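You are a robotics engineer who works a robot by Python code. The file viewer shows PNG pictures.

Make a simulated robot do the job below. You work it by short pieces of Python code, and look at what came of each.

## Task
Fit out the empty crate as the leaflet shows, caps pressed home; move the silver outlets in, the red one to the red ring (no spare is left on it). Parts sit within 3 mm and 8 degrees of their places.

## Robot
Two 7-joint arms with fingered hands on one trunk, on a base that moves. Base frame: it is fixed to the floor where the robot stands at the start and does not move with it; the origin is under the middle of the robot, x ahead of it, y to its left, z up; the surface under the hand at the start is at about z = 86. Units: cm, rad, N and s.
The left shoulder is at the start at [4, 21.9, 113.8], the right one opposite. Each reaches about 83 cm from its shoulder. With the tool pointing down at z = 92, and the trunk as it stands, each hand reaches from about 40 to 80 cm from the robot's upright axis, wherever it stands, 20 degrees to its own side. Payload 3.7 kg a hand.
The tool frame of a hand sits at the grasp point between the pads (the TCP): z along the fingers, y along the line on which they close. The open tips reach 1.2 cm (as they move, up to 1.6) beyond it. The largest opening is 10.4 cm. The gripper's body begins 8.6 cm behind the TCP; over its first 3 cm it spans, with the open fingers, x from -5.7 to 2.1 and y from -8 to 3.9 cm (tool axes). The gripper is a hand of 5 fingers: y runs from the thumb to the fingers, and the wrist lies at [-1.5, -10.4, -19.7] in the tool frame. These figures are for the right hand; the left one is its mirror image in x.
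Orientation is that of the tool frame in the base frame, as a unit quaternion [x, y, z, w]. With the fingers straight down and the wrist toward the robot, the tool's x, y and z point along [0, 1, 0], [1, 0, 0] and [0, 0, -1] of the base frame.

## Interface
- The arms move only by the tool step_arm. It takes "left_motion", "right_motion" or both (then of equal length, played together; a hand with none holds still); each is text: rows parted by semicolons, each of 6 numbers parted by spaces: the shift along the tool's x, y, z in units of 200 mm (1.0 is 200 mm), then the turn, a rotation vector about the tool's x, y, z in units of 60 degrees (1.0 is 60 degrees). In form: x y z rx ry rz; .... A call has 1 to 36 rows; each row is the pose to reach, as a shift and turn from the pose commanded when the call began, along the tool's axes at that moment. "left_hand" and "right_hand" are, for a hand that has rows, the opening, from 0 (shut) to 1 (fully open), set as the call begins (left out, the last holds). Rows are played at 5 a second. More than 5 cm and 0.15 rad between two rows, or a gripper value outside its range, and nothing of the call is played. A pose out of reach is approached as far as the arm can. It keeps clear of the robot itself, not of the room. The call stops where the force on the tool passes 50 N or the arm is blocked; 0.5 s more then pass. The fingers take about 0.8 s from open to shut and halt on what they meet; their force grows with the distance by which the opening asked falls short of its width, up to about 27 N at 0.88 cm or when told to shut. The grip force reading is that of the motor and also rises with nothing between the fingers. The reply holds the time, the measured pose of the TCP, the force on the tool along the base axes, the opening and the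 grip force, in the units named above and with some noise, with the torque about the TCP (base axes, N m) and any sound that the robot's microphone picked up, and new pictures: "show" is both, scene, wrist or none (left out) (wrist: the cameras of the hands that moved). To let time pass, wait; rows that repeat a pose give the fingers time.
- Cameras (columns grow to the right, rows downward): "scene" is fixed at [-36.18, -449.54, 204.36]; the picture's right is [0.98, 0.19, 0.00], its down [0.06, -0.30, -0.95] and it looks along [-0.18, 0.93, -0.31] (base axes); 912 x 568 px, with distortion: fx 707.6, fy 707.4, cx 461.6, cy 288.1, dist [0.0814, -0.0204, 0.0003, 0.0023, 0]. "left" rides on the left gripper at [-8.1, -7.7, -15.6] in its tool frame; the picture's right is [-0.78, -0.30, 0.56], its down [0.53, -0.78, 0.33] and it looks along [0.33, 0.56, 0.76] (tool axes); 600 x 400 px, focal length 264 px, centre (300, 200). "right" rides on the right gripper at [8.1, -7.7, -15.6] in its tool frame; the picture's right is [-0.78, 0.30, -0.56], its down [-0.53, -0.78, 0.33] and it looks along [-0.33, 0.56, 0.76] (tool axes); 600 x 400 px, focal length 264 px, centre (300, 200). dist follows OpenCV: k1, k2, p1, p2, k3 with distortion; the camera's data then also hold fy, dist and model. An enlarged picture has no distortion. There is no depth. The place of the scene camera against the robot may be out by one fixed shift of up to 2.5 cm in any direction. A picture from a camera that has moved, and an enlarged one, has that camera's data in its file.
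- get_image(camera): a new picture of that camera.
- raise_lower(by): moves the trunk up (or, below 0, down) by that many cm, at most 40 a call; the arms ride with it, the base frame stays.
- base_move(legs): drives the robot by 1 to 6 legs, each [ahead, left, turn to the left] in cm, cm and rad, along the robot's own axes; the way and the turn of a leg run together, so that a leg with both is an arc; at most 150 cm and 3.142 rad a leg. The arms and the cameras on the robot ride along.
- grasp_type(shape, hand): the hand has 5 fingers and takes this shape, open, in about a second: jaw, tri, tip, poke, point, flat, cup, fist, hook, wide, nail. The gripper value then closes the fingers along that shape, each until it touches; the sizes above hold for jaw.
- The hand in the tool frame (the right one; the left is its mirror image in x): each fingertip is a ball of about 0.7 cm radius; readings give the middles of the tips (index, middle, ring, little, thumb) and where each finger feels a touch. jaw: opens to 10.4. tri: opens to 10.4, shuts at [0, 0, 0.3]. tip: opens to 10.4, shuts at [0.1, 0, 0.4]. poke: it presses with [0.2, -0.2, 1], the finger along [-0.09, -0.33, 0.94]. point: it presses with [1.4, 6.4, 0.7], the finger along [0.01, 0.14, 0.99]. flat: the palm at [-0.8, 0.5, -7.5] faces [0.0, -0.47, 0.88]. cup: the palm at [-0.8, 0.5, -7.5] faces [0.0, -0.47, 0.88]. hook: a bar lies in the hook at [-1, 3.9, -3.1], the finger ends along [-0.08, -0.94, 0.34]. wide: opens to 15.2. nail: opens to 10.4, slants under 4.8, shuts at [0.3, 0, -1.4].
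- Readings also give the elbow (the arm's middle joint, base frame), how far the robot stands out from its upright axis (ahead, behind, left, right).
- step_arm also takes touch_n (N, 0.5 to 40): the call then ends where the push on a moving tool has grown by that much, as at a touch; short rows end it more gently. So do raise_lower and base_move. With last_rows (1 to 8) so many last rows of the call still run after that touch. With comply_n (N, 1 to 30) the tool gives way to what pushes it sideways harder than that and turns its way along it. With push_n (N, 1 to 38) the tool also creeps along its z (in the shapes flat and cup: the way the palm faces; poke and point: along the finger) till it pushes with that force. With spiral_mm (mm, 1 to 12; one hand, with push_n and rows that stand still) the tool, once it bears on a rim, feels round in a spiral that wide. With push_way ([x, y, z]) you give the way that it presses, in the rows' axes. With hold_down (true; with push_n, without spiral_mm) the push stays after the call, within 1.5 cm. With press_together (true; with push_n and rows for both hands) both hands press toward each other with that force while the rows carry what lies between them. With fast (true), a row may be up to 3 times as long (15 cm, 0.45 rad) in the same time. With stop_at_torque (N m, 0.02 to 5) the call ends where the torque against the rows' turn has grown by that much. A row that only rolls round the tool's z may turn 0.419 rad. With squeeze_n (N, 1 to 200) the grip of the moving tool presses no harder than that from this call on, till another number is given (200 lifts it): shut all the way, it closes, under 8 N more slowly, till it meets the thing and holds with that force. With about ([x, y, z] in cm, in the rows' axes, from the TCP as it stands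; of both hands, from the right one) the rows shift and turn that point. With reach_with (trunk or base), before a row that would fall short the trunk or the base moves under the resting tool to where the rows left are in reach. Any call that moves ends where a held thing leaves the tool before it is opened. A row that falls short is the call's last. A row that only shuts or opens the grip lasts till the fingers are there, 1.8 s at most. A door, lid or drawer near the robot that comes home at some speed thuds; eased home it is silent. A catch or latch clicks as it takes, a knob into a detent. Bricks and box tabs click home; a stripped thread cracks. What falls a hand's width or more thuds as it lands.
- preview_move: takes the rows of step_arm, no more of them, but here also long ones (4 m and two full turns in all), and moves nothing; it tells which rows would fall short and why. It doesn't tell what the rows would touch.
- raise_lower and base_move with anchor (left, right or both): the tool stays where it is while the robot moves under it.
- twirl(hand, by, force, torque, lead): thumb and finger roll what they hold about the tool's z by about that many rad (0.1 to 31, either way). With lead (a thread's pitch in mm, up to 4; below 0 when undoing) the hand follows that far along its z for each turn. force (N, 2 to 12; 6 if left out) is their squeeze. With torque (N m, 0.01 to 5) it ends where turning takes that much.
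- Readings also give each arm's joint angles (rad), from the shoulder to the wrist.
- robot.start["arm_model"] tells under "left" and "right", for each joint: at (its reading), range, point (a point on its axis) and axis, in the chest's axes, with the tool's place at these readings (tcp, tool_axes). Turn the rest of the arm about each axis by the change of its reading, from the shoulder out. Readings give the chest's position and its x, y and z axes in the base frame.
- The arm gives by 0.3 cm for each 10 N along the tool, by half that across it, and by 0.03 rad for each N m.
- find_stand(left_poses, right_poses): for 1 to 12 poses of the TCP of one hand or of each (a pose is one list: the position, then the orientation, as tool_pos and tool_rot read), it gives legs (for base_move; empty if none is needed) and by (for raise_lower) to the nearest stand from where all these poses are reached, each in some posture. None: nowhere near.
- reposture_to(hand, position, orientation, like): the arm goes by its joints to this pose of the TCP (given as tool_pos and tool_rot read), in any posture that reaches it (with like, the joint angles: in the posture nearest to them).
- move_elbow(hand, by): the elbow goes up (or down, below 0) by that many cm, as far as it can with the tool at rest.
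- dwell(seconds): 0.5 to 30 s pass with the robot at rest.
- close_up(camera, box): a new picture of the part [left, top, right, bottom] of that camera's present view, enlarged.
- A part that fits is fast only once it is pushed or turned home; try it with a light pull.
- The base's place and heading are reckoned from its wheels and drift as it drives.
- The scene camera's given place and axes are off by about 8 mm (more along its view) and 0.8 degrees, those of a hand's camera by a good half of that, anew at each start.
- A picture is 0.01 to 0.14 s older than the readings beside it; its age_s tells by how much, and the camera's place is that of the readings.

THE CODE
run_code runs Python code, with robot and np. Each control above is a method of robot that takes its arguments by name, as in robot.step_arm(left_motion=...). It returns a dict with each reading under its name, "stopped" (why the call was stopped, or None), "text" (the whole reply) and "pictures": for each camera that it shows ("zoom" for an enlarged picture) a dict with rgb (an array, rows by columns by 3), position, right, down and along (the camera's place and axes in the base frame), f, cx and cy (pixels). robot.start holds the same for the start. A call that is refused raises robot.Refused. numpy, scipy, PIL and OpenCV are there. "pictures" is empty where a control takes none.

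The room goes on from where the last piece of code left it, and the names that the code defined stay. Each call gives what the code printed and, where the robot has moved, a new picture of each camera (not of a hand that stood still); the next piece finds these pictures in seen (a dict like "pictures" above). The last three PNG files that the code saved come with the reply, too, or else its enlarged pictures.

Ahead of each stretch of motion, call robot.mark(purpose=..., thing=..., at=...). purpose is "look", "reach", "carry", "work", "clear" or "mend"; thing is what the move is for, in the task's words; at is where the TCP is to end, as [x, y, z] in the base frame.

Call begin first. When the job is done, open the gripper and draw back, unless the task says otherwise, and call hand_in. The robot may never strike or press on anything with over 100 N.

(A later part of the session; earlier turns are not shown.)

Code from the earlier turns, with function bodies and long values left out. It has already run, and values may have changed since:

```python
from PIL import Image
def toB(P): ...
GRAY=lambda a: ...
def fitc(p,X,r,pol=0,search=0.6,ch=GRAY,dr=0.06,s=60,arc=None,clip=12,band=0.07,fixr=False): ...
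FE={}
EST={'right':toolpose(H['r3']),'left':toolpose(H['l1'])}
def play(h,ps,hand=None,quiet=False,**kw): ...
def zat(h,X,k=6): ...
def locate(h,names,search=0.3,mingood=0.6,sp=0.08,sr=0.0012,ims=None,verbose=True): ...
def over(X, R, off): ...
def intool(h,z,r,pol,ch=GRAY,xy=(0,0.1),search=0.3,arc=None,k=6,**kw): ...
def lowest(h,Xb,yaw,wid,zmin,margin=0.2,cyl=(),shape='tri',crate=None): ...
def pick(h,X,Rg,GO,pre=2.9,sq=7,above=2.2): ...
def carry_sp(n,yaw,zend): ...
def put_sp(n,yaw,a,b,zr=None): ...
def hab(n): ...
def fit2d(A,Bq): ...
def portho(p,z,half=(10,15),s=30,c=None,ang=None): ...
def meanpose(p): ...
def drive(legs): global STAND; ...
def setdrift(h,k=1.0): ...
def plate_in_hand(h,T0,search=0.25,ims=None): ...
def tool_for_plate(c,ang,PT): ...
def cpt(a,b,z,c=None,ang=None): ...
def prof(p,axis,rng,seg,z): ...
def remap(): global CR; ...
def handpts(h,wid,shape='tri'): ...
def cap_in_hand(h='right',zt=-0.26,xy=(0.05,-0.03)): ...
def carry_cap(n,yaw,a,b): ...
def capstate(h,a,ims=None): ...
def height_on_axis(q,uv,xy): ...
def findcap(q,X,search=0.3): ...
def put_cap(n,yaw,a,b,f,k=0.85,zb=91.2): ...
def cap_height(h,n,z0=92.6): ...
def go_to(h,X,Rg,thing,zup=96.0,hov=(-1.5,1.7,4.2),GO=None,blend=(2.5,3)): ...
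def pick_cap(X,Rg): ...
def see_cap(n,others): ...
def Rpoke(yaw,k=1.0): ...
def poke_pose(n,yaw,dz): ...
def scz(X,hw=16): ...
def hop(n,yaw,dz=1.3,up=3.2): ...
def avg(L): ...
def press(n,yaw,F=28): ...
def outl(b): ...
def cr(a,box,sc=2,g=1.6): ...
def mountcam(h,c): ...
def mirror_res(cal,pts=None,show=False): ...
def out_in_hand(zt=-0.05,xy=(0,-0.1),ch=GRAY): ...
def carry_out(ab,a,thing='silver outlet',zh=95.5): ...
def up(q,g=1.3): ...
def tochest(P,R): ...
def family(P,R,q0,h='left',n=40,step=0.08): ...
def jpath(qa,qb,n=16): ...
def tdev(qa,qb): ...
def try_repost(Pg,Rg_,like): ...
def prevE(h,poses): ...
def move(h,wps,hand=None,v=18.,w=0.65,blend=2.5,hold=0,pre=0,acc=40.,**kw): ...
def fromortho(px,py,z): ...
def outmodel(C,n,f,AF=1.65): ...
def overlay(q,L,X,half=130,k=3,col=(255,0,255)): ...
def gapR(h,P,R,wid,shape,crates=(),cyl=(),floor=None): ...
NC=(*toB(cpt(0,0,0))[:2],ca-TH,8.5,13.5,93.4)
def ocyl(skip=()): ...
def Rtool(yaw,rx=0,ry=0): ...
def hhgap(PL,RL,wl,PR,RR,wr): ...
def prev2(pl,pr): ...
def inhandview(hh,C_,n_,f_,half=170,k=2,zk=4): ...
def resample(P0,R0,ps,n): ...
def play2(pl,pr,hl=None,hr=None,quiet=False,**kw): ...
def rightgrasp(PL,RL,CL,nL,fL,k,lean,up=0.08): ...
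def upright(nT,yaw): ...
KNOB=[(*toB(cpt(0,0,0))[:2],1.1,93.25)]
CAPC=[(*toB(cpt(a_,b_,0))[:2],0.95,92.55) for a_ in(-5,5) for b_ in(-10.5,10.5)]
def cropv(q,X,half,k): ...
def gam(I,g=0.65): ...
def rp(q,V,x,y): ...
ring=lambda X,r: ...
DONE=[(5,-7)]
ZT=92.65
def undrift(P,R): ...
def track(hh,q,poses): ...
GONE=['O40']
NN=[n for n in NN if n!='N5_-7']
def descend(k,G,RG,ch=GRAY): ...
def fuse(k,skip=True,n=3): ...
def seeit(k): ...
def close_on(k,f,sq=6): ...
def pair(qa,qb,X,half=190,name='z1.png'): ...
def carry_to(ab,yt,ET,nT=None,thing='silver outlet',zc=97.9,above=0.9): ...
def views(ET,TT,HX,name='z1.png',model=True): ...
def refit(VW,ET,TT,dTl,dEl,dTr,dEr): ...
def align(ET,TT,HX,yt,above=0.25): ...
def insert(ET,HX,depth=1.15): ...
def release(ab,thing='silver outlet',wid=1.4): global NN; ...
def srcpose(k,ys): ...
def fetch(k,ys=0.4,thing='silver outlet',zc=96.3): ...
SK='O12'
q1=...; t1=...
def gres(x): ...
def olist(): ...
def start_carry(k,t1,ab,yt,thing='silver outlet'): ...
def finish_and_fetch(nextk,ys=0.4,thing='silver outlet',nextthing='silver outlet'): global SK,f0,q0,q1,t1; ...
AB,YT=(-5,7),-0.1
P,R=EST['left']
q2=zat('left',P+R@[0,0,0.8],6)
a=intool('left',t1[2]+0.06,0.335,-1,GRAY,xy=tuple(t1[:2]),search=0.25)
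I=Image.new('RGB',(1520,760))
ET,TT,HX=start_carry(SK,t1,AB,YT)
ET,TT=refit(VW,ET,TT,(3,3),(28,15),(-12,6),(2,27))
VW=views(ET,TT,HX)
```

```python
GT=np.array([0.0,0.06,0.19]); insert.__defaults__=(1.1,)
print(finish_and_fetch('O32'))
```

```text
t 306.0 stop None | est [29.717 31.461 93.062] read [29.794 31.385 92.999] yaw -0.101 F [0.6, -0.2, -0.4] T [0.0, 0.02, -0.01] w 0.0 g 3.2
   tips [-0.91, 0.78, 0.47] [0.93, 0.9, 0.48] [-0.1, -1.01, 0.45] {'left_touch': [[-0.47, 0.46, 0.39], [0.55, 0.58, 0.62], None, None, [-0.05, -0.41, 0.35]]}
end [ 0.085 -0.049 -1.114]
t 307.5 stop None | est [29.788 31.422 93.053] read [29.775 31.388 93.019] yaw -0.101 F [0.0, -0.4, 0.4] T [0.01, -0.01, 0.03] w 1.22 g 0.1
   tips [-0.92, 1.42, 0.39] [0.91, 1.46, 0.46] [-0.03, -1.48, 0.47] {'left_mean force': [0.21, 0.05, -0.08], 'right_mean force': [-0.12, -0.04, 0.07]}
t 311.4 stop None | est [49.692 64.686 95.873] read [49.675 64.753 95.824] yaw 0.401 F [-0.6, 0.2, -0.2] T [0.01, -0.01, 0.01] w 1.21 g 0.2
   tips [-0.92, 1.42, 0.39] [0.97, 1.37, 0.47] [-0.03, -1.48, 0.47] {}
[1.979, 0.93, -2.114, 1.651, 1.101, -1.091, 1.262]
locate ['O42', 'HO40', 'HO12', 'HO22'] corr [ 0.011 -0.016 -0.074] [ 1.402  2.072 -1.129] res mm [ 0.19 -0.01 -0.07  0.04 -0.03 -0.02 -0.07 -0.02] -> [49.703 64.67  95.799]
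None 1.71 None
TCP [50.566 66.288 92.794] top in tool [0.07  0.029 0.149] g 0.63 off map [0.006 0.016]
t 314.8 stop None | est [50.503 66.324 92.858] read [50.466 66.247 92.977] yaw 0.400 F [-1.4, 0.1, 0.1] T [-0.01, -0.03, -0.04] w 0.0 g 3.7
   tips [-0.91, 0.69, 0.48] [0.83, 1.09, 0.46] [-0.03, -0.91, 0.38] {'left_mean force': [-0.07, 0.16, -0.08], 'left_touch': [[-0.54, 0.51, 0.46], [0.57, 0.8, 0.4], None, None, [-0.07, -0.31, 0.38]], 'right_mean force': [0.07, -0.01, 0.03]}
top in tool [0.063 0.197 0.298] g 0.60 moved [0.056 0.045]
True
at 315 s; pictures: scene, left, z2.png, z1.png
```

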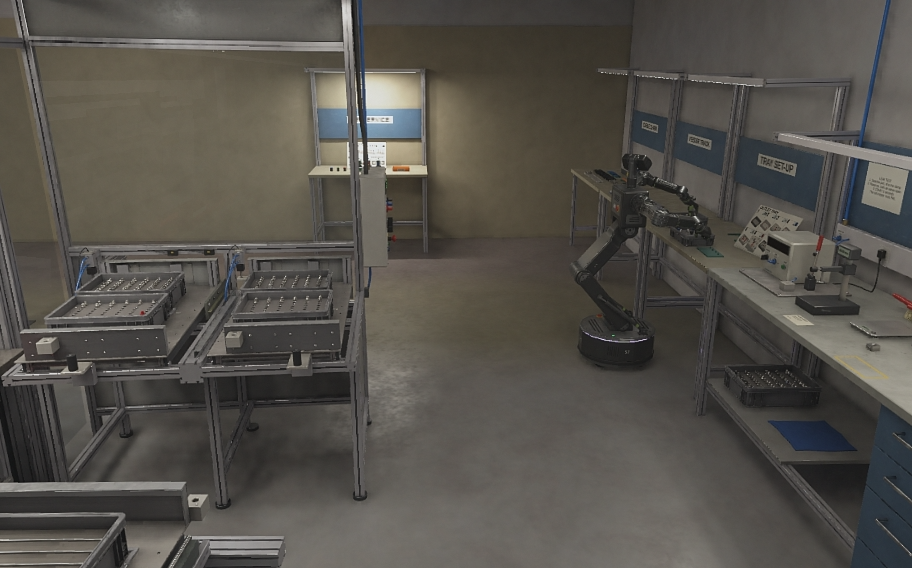

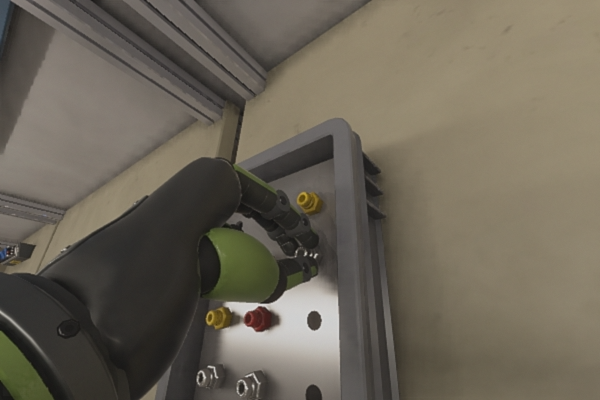

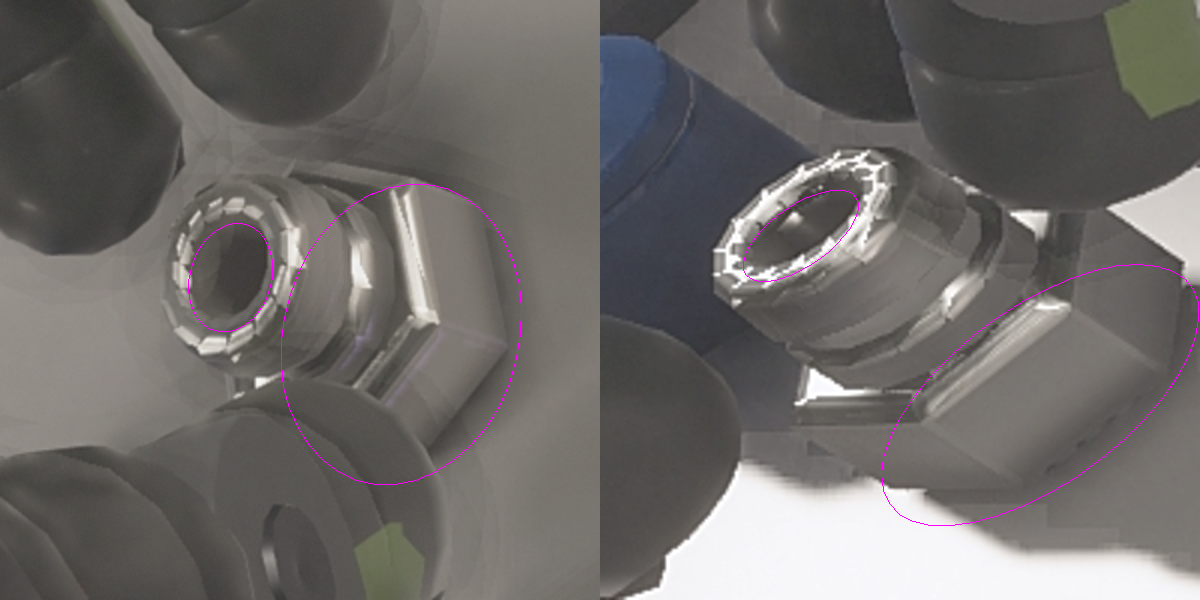

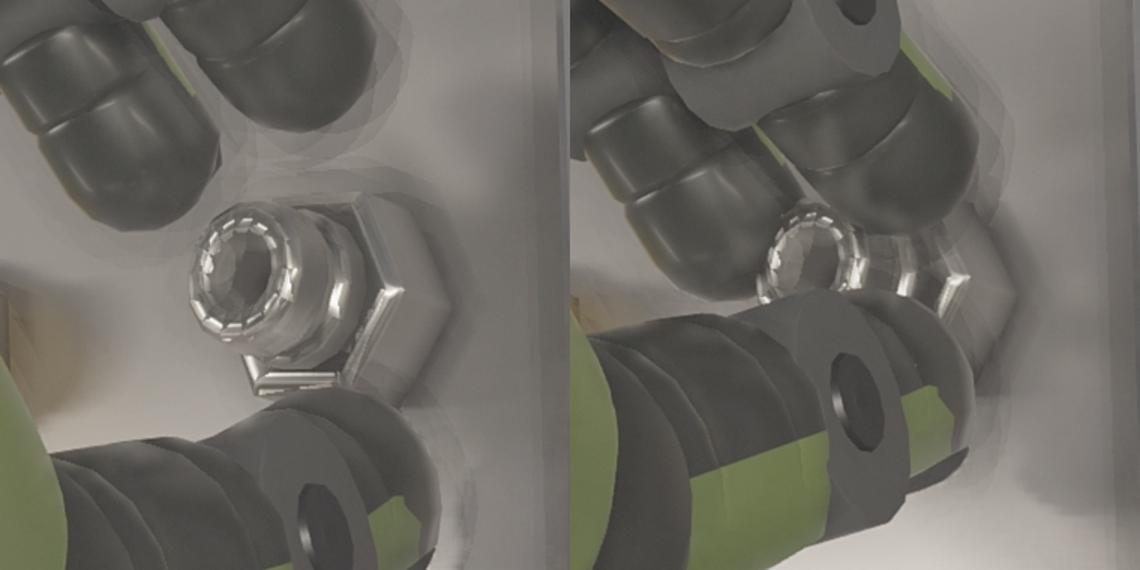

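```python
def start_carry(k,t1,ab,yt,thing='silver outlet'):
    P,R=EST['left']; nT=R.T@np.array([0,0,1.]); TT=t1.copy(); ET=TT-3.0*nT+[-0.12,-0.07,0]; GONE.append(k)
    r,HX,RT=carry_to(ab,yt,ET,(TT-ET)/np.linalg.norm(TT-ET),thing); print(r['left_joint angles'])
    return ET,TT,HX
carry_to.__defaults__=(None,'silver outlet',97.9,0.75)
AB,YT=(5,3.5),0.5
ET,TT,HX=start_carry(SK,t1,AB,YT); VW=views(ET,TT,HX)
```

```text
t 319.3 stop None | est [39.719 27.748 94.972] read [39.771 27.757 95.052] yaw 0.503 F [-0.6, -0.1, 0.2] T [0.02, -0.04, 0.01] w 0.0 g 3.5
   tips [-0.91, 0.72, 0.49] [0.86, 1.08, 0.48] [-0.03, -0.91, 0.38] {'left_touch': [[-0.39, 0.61, 0.37], [0.62, 0.68, 0.5], None, None, [-0.04, -0.3, 0.46]]}
[1.909, -0.003, -1.927, 1.625, 1.307, -1.625, 2.073]
model end [0.05  0.065 0.947] axis [0.001 0.001 1.   ]
at 319 s; pictures: scene, left, z1.png
```

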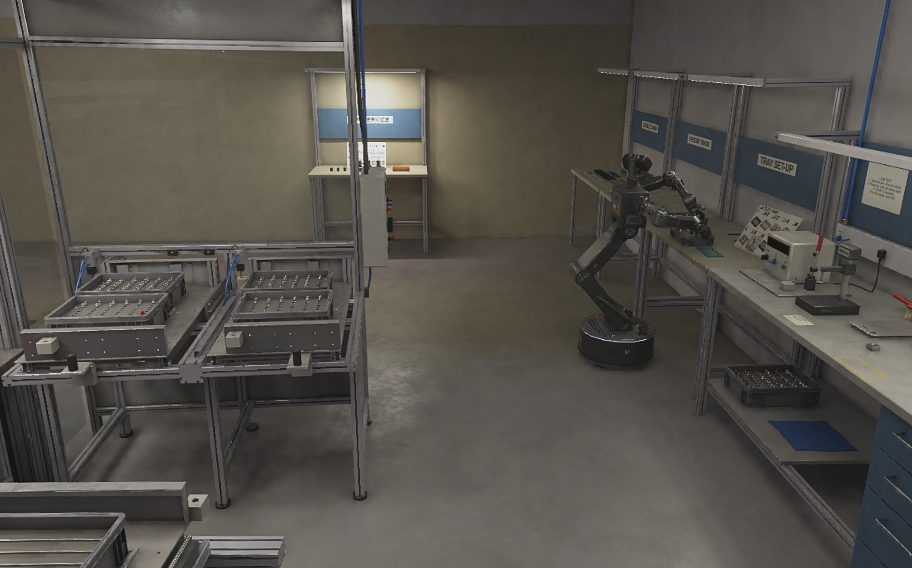

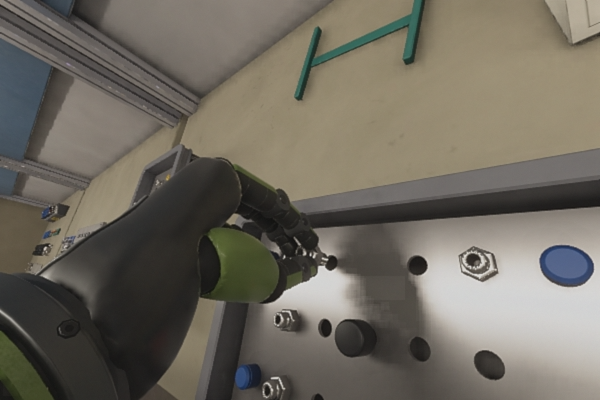

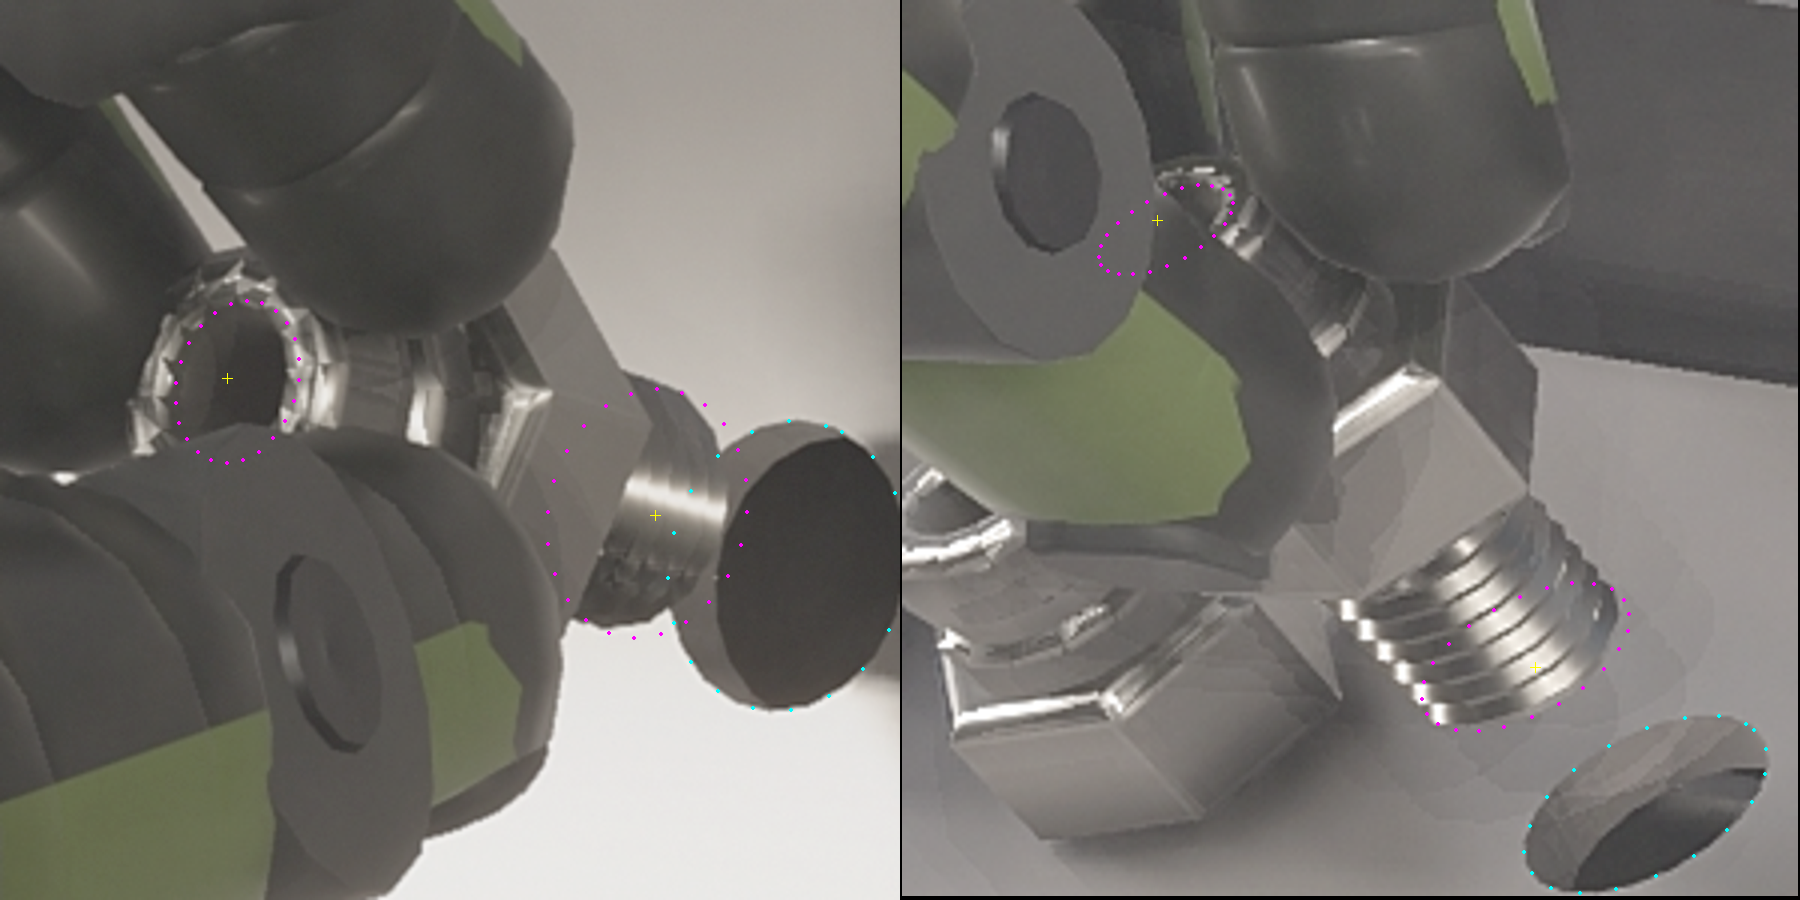

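```python
ET,TT=refit(VW,ET,TT,(-7,3),(-21,-12),(-3,-2),(-8,-8))
RT=align(ET,TT,HX,YT); VW=views(ET,TT,HX)
def gapnow():
    cy=sum([outl(toB(cpt(*ab,0))) for ab in DONE],[])+CAPC+KNOB; R=EST['left'][1]
    print(gapR('left',over(HX+[0,0,-1.1],R,ET),R,1.4,'tri',[NC],cy))
gapnow()
```

```text
res [ 0.3 -0.5 -0.3  0.4  0.4  0.1 -0.3 -0.4  0.3  0.3  0.1  0.1] 
top in tool [0.089 0.211 0.303] end in tool [-0.13   0.077  3.303] end to hole [0.1   0.176 0.949] axis [-0.016 -0.026  1.003]
t 320.2 stop None | est [39.676 27.684 94.387] read [39.701 27.497 94.315] yaw 0.503 F [0.4, 0.0, 0.3] T [-0.02, -0.02, 0.0] w 0.0 g 3.5
   tips [-0.91, 0.72, 0.49] [0.86, 1.08, 0.48] [-0.03, -0.91, 0.38] {'left_touch': [[-0.42, 0.62, 0.38], [0.52, 0.77, 0.59], None, None, [-0.02, -0.31, 0.42]]}
model end [-0.017  0.003  0.261] axis [-0.002 -0.002  1.   ]
{'wu': 0.53, 'wv': 6.85, 'cyl': 1.0}
at 320 s; pictures: scene, left, z1.png
```

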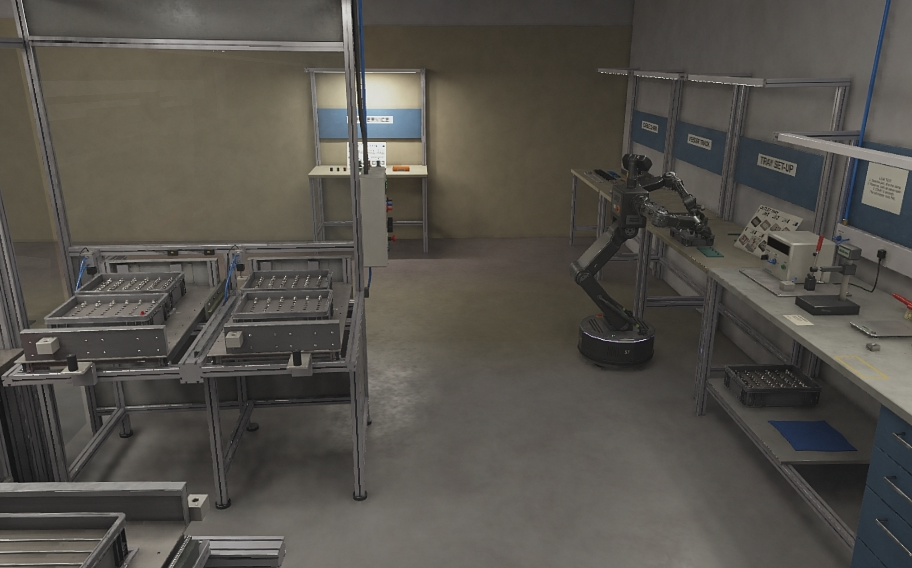

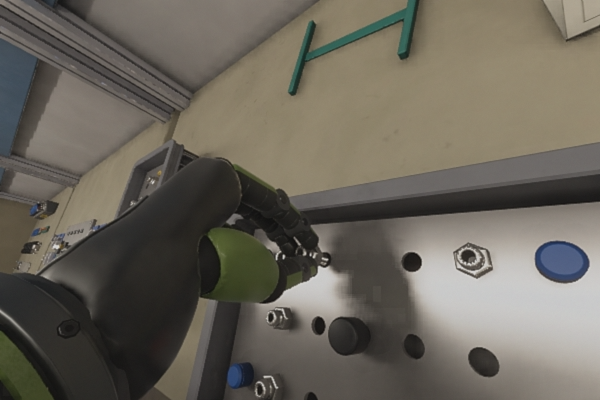

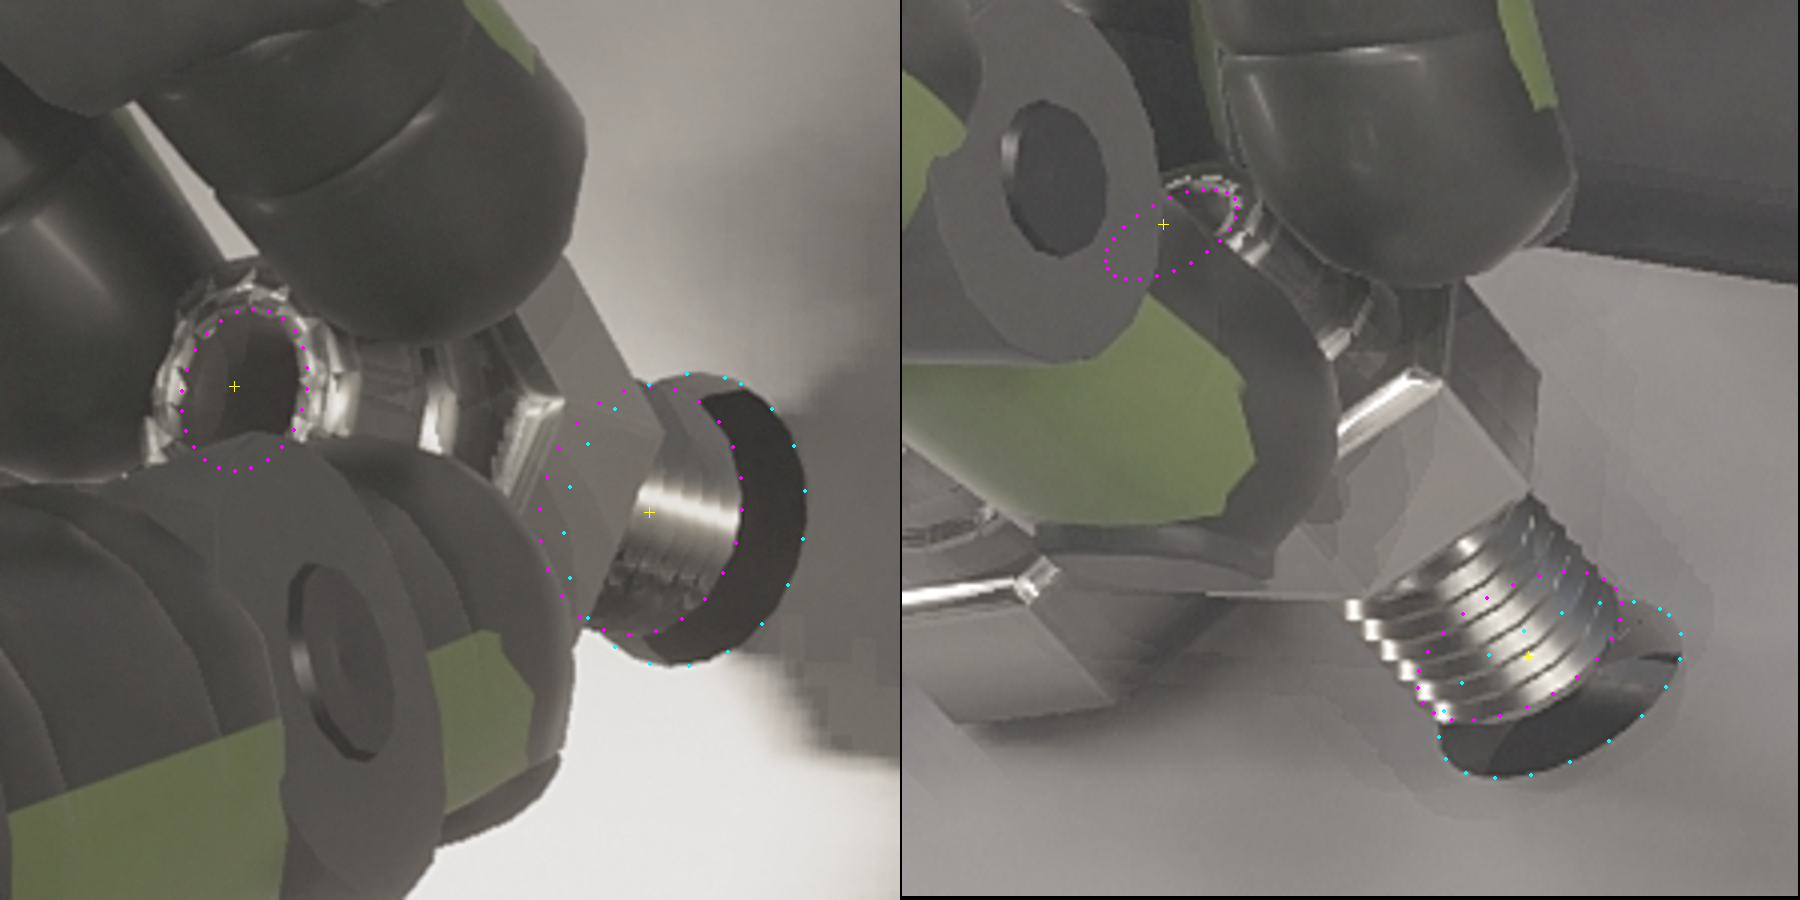

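```python
def close_on(k,f,sq=5):
    P,R=EST['left']
    X=np.r_[(f['X'][:2] if f['good']>0.5 and np.linalg.norm(f['X'][:2]-FE[k][0][:2])<0.15 else FE[k][0][:2]),ZT]
    d=over(X,R,GT)-P
    if np.linalg.norm(d[:2])<0.04: d[:2]=0
    d[2]=0 if -0.03<d[2]<0.07 else (d[2]-0.04 if d[2]>0 else d[2])
    r=play('left',[(P+d,R)]*7,hand=0,squeeze_n=sq)
    locate('left',[n for n in olist() if n!=k],sp=0.3,sr=0.002,verbose=False); P,R=EST['left']
    q=zat('left',FE[k][0],6); f=fitc(q,FE[k][0],0.335,-1,0.25,FE[k][3],dr=0.0); t=R.T@(np.r_[f['X'][:2],ZT]-P)
    print('top in tool',t,'g %.2f'%f['good'],'moved',toB(f['X']-np.r_[X[:2],f['X'][2]])[:2])
    return r,q,t
GT=np.array([0.0,0.08,0.20])
print(finish_and_fetch('O41'))
```

```text
t 321.8 stop None | est [39.697 27.698 93.036] read [39.882 27.636 92.961] yaw 0.502 F [-1.0, -0.6, 1.8] T [0.01, -0.01, 0.0] w 0.0 g 3.7
   tips [-0.91, 0.85, 0.52] [0.86, 1.08, 0.48] [-0.03, -0.91, 0.38] {'left_touch': [[-0.38, 0.57, 0.56], [0.63, 0.82, 0.51], None, None, [-0.02, -0.29, 0.39]]}
end [ 0.104  0.    -1.186]
t 323.1 stop None | est [39.773 27.696 92.944] read [39.814 27.636 92.836] yaw 0.501 F [-0.5, 0.3, 0.3] T [-0.01, -0.05, 0.01] w 1.5 g 0.1
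   tips [-0.95, 1.41, 0.33] [0.76, 1.41, 0.38] [0.01, -1.39, 0.33] {'left_mean force': [-0.1, 0.15, 0.7], 'right_mean force': [-0.04, 0.13, 0.06]}
t 327.0 stop None | est [54.183 69.717 95.807] read [54.296 69.678 95.691] yaw 0.401 F [0.8, -0.5, -0.9] T [0.01, 0.0, 0.02] w 1.49 g 0.1
   tips [-0.95, 1.41, 0.33] [0.76, 1.41, 0.38] [0.01, -1.39, 0.33] {}
[1.915, 0.887, -2.087, 1.363, 1.211, -0.976, 1.03]
locate ['O20', 'O21', 'O41', 'O42', 'HO40', 'HO22', 'HO32'] corr [-0.003  0.049 -0.1  ] [ 0.647 -2.171  0.427] res mm [ 0.14 -0.07  0.17  0.01  0.13  0.18 -0.   -0.24 -0.25 -0.06 -0.11  0.16 -0.09  0.02] -> [54.18  69.766 95.707]
None 1.98 None
TCP [54.808 71.345 92.929] top in tool [0.088 0.163 0.292] g 0.77 off map [0.006 0.013]
t 329.6 stop None | est [54.828 71.455 92.85 ] read [54.686 71.402 92.874] yaw 0.401 F [1.0, 0.6, 1.5] T [0.02, 0.05, 0.02] w 0.46 g 3.8
   tips [-0.91, 0.93, 0.39] [0.96, 1.03, 0.51] [0.0, -1.07, 0.26] {'left_mean force': [-0.03, 0.19, 0.81], 'left_touch': [[-0.45, 0.64, 0.37], [0.53, 0.71, 0.78], None, None, [-0.01, -0.48, 0.35]], 'right_mean force': [-0.19, 0.21, -0.01]}
top in tool [0.001 0.111 0.213] g 0.69 moved [-0.026 -0.005]
True
at 330 s; pictures: scene, left, z2.png, z1.png
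```

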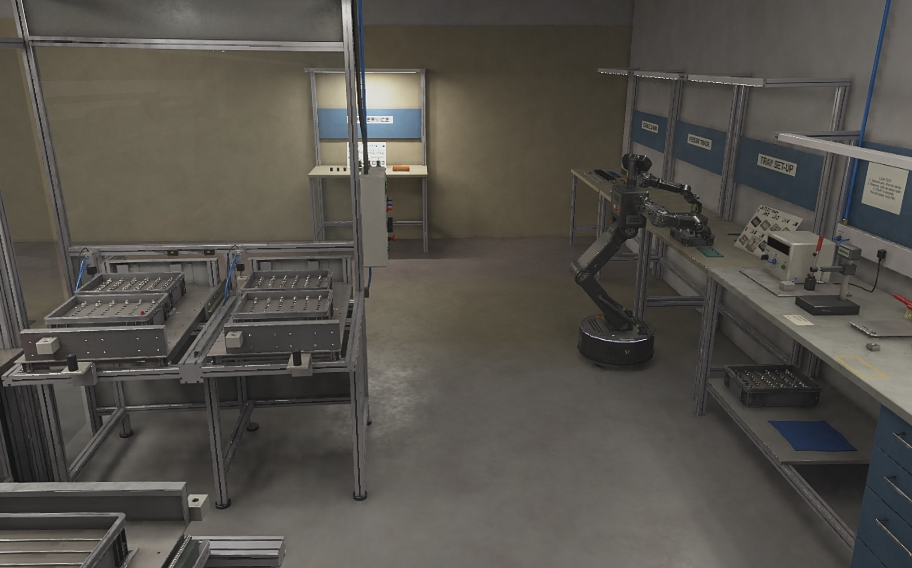

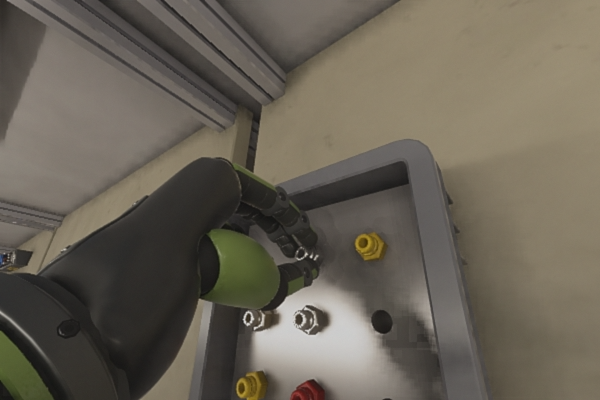

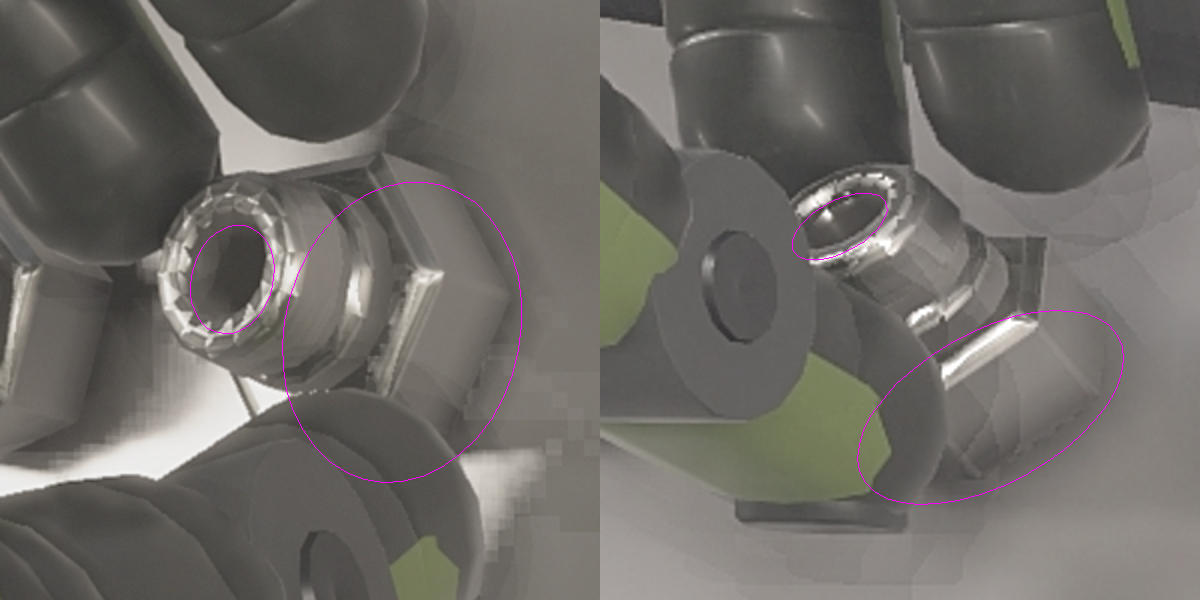

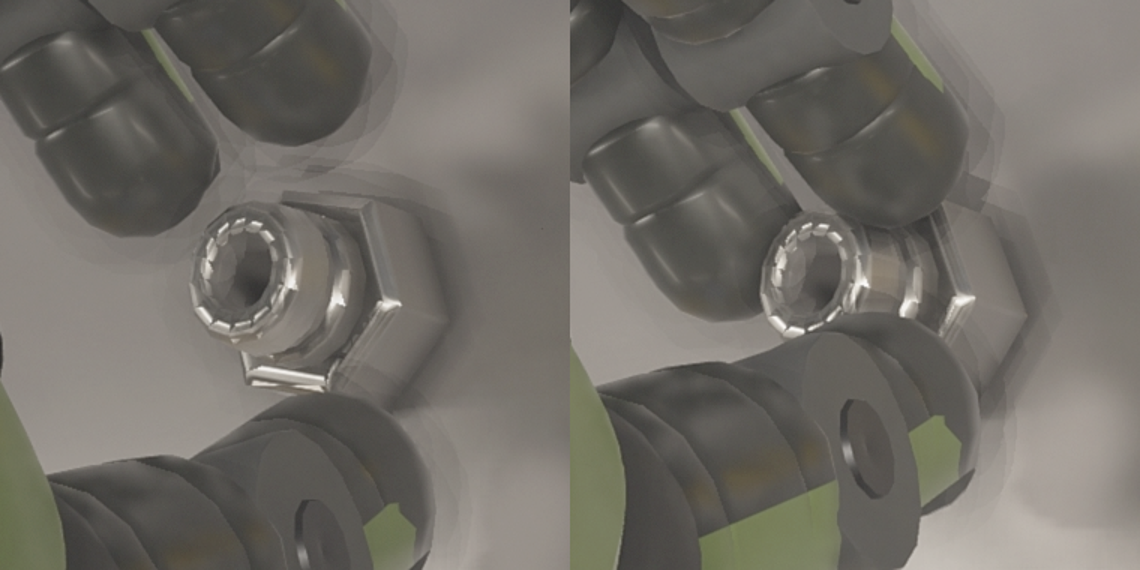

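```python
AB,YT=(0,3.5),-0.1
carry_to.__defaults__=(None,'silver outlet',97.9,1.1)
ET,TT,HX=start_carry(SK,t1,AB,YT); VW=views(ET,TT,HX)
carry_to.__defaults__=(None,'silver outlet',97.9,0.75)
```

```text
t 334.5 stop None | est [34.572 27.929 95.099] read [34.455 27.932 95.029] yaw -0.103 F [-0.6, 0.1, 0.3] T [-0.01, 0.05, -0.02] w 0.46 g 4.8
   tips [-0.91, 0.93, 0.39] [0.8, 1.03, 0.51] [0.0, -1.07, 0.26] {'left_touch': [[-0.44, 0.62, 0.37], [0.55, 0.61, 0.54], None, None, [0.03, -0.49, 0.39]]}
[1.962, 0.208, -1.923, 2.049, 1.086, -1.37, 1.815]
model end [-0.272  0.122  1.102] axis [ 0.002 -0.001  1.   ]
at 335 s; pictures: scene, left, z1.png
```

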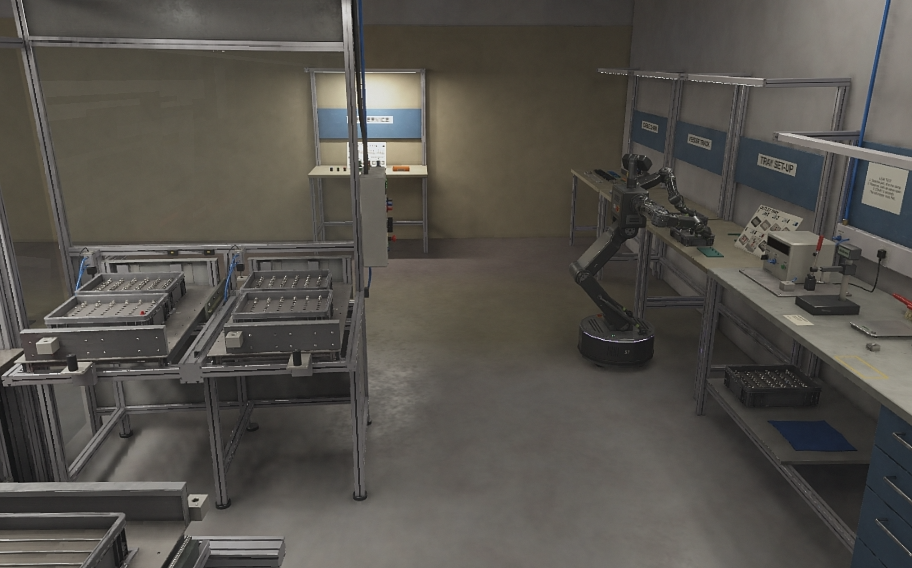

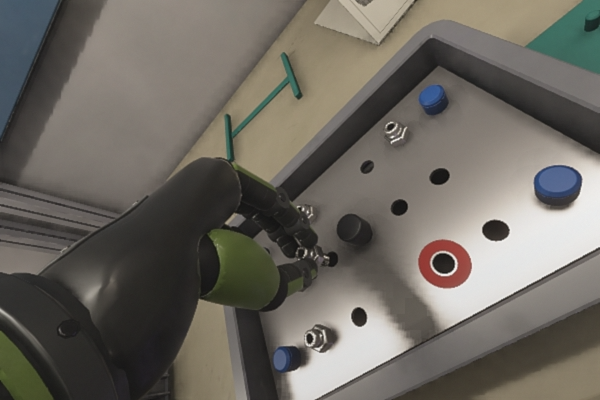

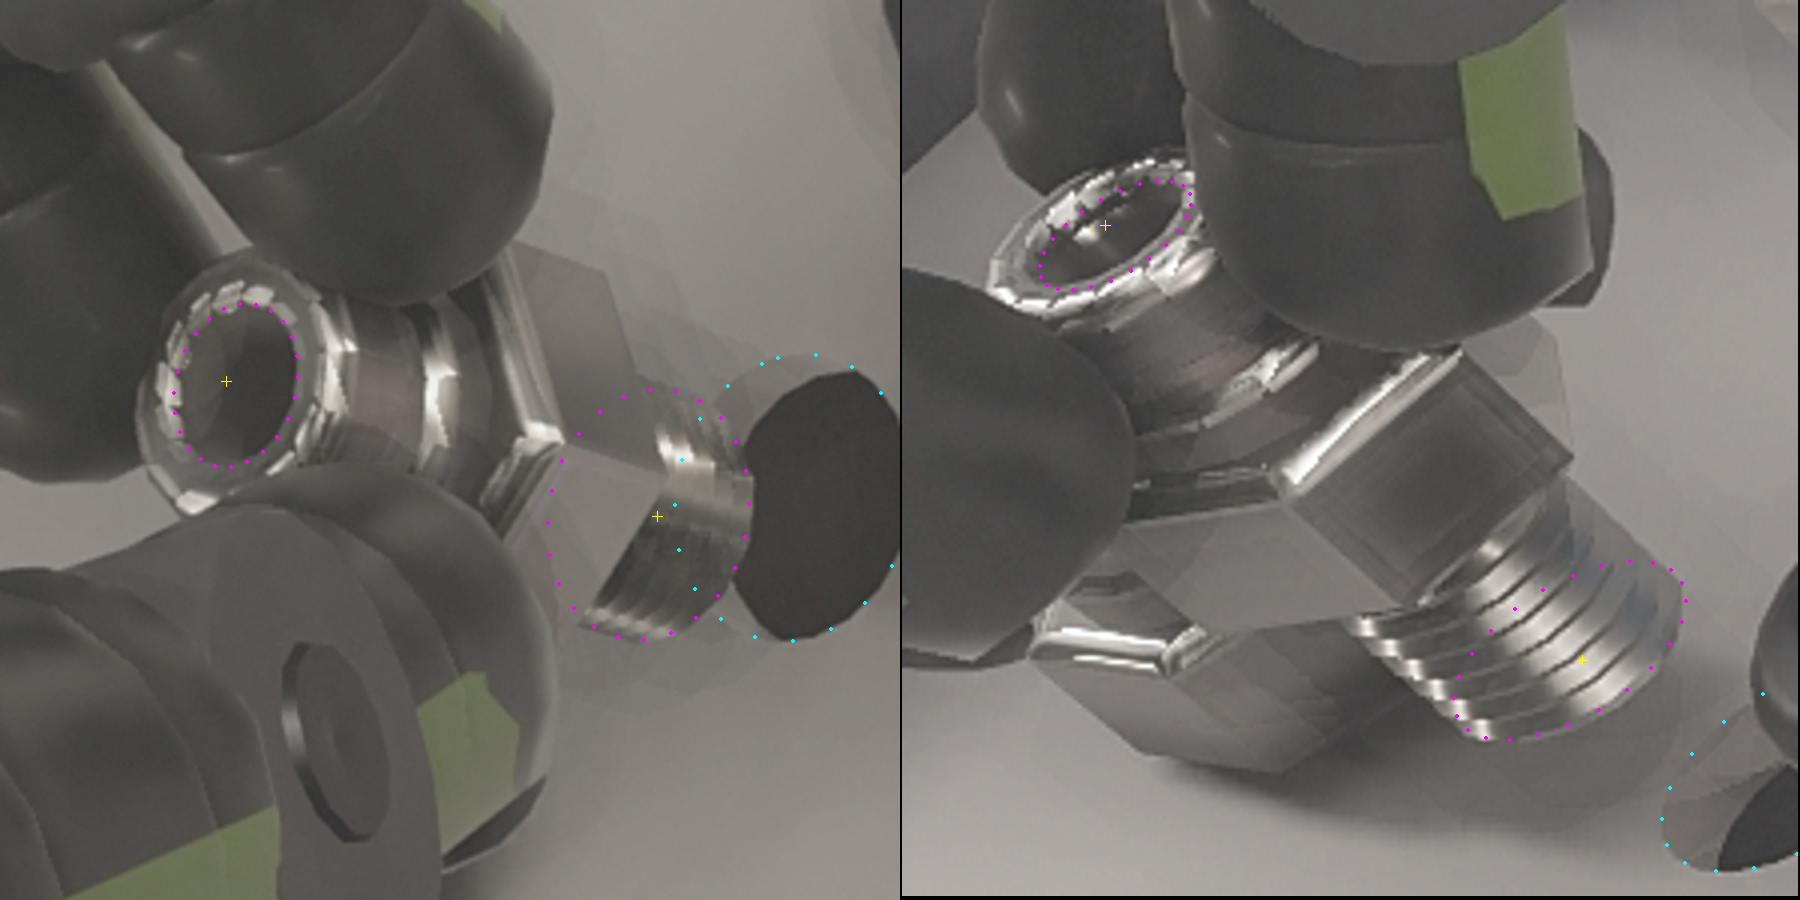

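```python
ET,TT=refit(VW,ET,TT,(-2,3),(2,0),(-8,-3),(-2,2))
def align_ok():
    global RT
    RT=align(ET,TT,HX,YT); locate('left',NN,sp=0.3,sr=0.002,verbose=False); P,R=EST['left']; e=toB(P+R@ET-HX); print('end',e); gapnow()
    return np.hypot(*e[:2])<0.09 and e[2]>0.1
if align_ok(): print(finish_and_fetch('O31'))
else: VW=views(ET,TT,HX)
```

```text
res [-0.3 -0.   0.2  0.3  0.2 -0.1 -0.2 -0.2  0.3  0.1 -0.1 -0.2] 
top in tool [0.013 0.099 0.193] end in tool [-0.299 -0.114  3.177] end to hole [-0.293  0.094  1.126] axis [0.006 0.012 1.003]
t 335.4 stop None | est [34.708 27.93  94.308] read [34.756 28.018 94.383] yaw -0.103 F [-0.6, 1.0, -0.4] T [-0.01, -0.01, 0.02] w 0.46 g 4.5
   tips [-0.91, 0.93, 0.39] [0.8, 1.03, 0.51] [0.0, -1.07, 0.26] {'left_touch': [[-0.39, 0.64, 0.45], [0.48, 0.61, 0.48], None, None, [0.05, -0.5, 0.38]]}
end [0.021 0.075 0.361]
{'wu': 4.64, 'wv': 6.98, 'cyl': 0.97}
t 337.4 stop stopped in row 6 (left hand): the force on the tool changed by as much as was asked; the commanded pose now lies on the row's line, as far along as the tool got | est [34.879 27.768 92.788] read [34.879 27.768 92.788] yaw -0.105 F [-1.0, 0.4, 1.0] T [-0.01, 0.01, -0.03] w 0.46 g 4.7
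   tips [-0.91, 0.93, 0.39] [0.78, 0.86, 0.41] [0.0, -1.07, 0.26] {'left_touch': [[-0.4, 0.64, 0.43], [0.45, 0.59, 0.6], None, None, [0.0, -0.53, 0.41]], 'stopped in row 6 (left hand)': "the force on the tool changed by as much as was asked; the commanded pose now lies on the row's line, as far along as the tool got"}
end [ 0.124 -0.045 -1.2  ]
t 338.9 stop None | est [34.807 27.856 92.815] read [34.758 27.751 92.649] yaw -0.104 F [0.5, -0.4, 0.0] T [0.01, 0.01, -0.02] w 1.32 g 0.1
   tips [-0.92, 1.31, 0.39] [0.84, 1.39, 0.47] [-0.02, -1.5, 0.3] {'left_mean force': [-0.06, -0.19, 0.55], 'right_mean force': [-0.15, 0.03, 0.19]}
t 343.1 stop None | est [49.587 69.499 95.943] read [49.619 69.38  95.965] yaw 0.398 F [-0.7, 0.0, -0.8] T [0.0, 0.02, 0.0] w 1.32 g 0.2
   tips [-0.92, 1.31, 0.39] [0.84, 1.39, 0.47] [-0.02, -1.5, 0.3] {}
[1.997, 1.011, -2.129, 1.595, 1.133, -1.038, 1.122]
locate ['O11', 'O42', 'HO12', 'HO22', 'HO32', 'HO41'] corr [-0.05   0.008 -0.038] [ 1.008  0.87  -2.008] res mm [ 0.04 -0.09  0.21  0.02 -0.01  0.09 -0.05  0.   -0.05 -0.04 -0.12  0.02] -> [49.537 69.507 95.905]
None 1.86 None
TCP [50.387 71.288 92.957] top in tool [0.056 0.081 0.315] g 0.59 off map [0.038 0.034]
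t 346.1 stop None | est [50.389 71.354 92.846] read [50.504 71.391 92.851] yaw 0.404 F [-0.4, 0.1, 2.6] T [0.04, 0.01, -0.02] w 0.26 g 3.4
   tips [-0.9, 0.93, 0.47] [0.88, 1.01, 0.53] [0.01, -1.08, 0.3] {'left_mean force': [0.19, 0.35, 1.08], 'left_touch': [[-0.39, 0.62, 0.43], [0.4, 0.74, 1.14], None, None, [-0.14, -0.44, 0.49]], 'right_mean force': [0.32, 0.17, -0.1]}
top in tool [-0.029  0.124  0.174] g 0.70 moved [0.11  0.159]
True
at 346 s; pictures: scene, left, z2.png, z1.png
```

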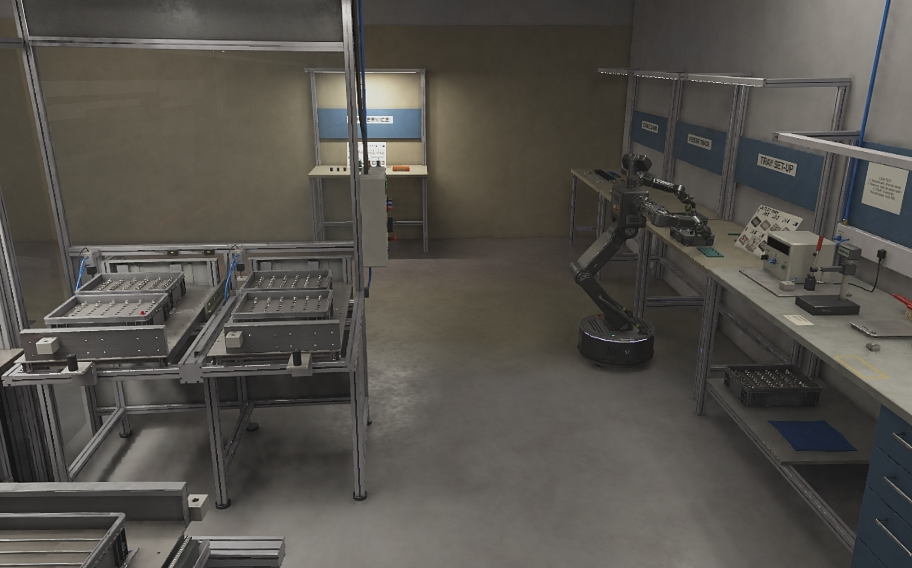

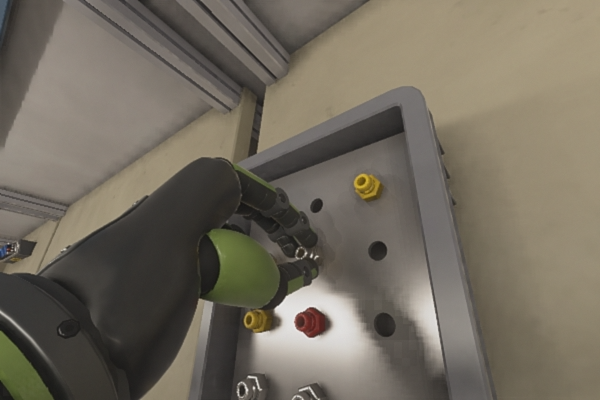

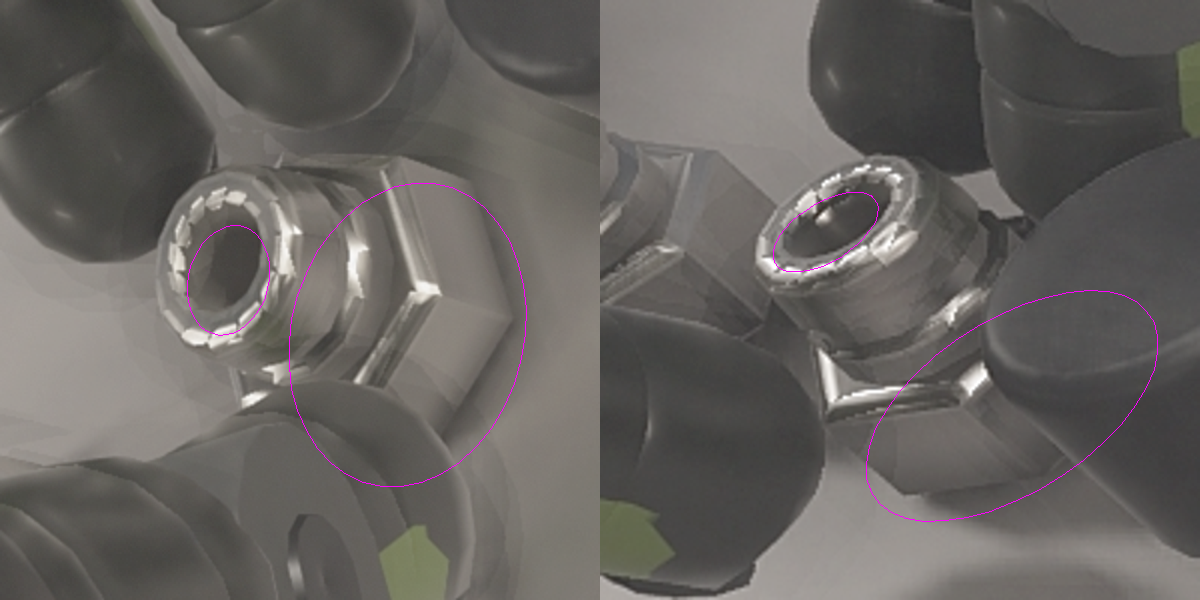

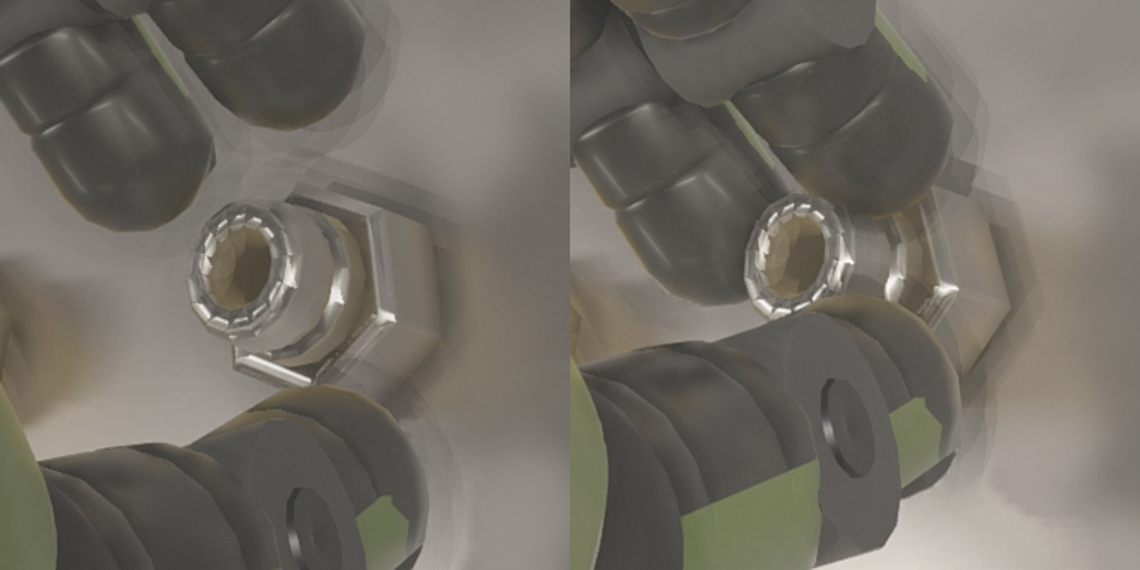

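```python
AB,YT=(-5,3.5),-0.1
ET,TT,HX=start_carry(SK,t1,AB,YT); VW=views(ET,TT,HX)
```

```text
t 351.0 stop None | est [29.652 27.916 94.709] read [29.625 27.855 94.636] yaw -0.100 F [-0.2, 0.2, -1.0] T [0.03, 0.03, -0.04] w 0.33 g 5.2
   tips [-0.86, 0.78, 0.28] [0.88, 1.01, 0.53] [0.08, -1.08, 0.3] {'left_touch': [[-0.47, 0.52, 0.5], [0.45, 0.74, 1.03], None, None, [-0.02, -0.67, 0.46]]}
[1.974, 0.166, -1.902, 2.187, 1.089, -1.456, 1.974]
model end [-0.052 -0.051  0.675] axis [0.002 0.    1.   ]
at 351 s; pictures: scene, left, z1.png
```

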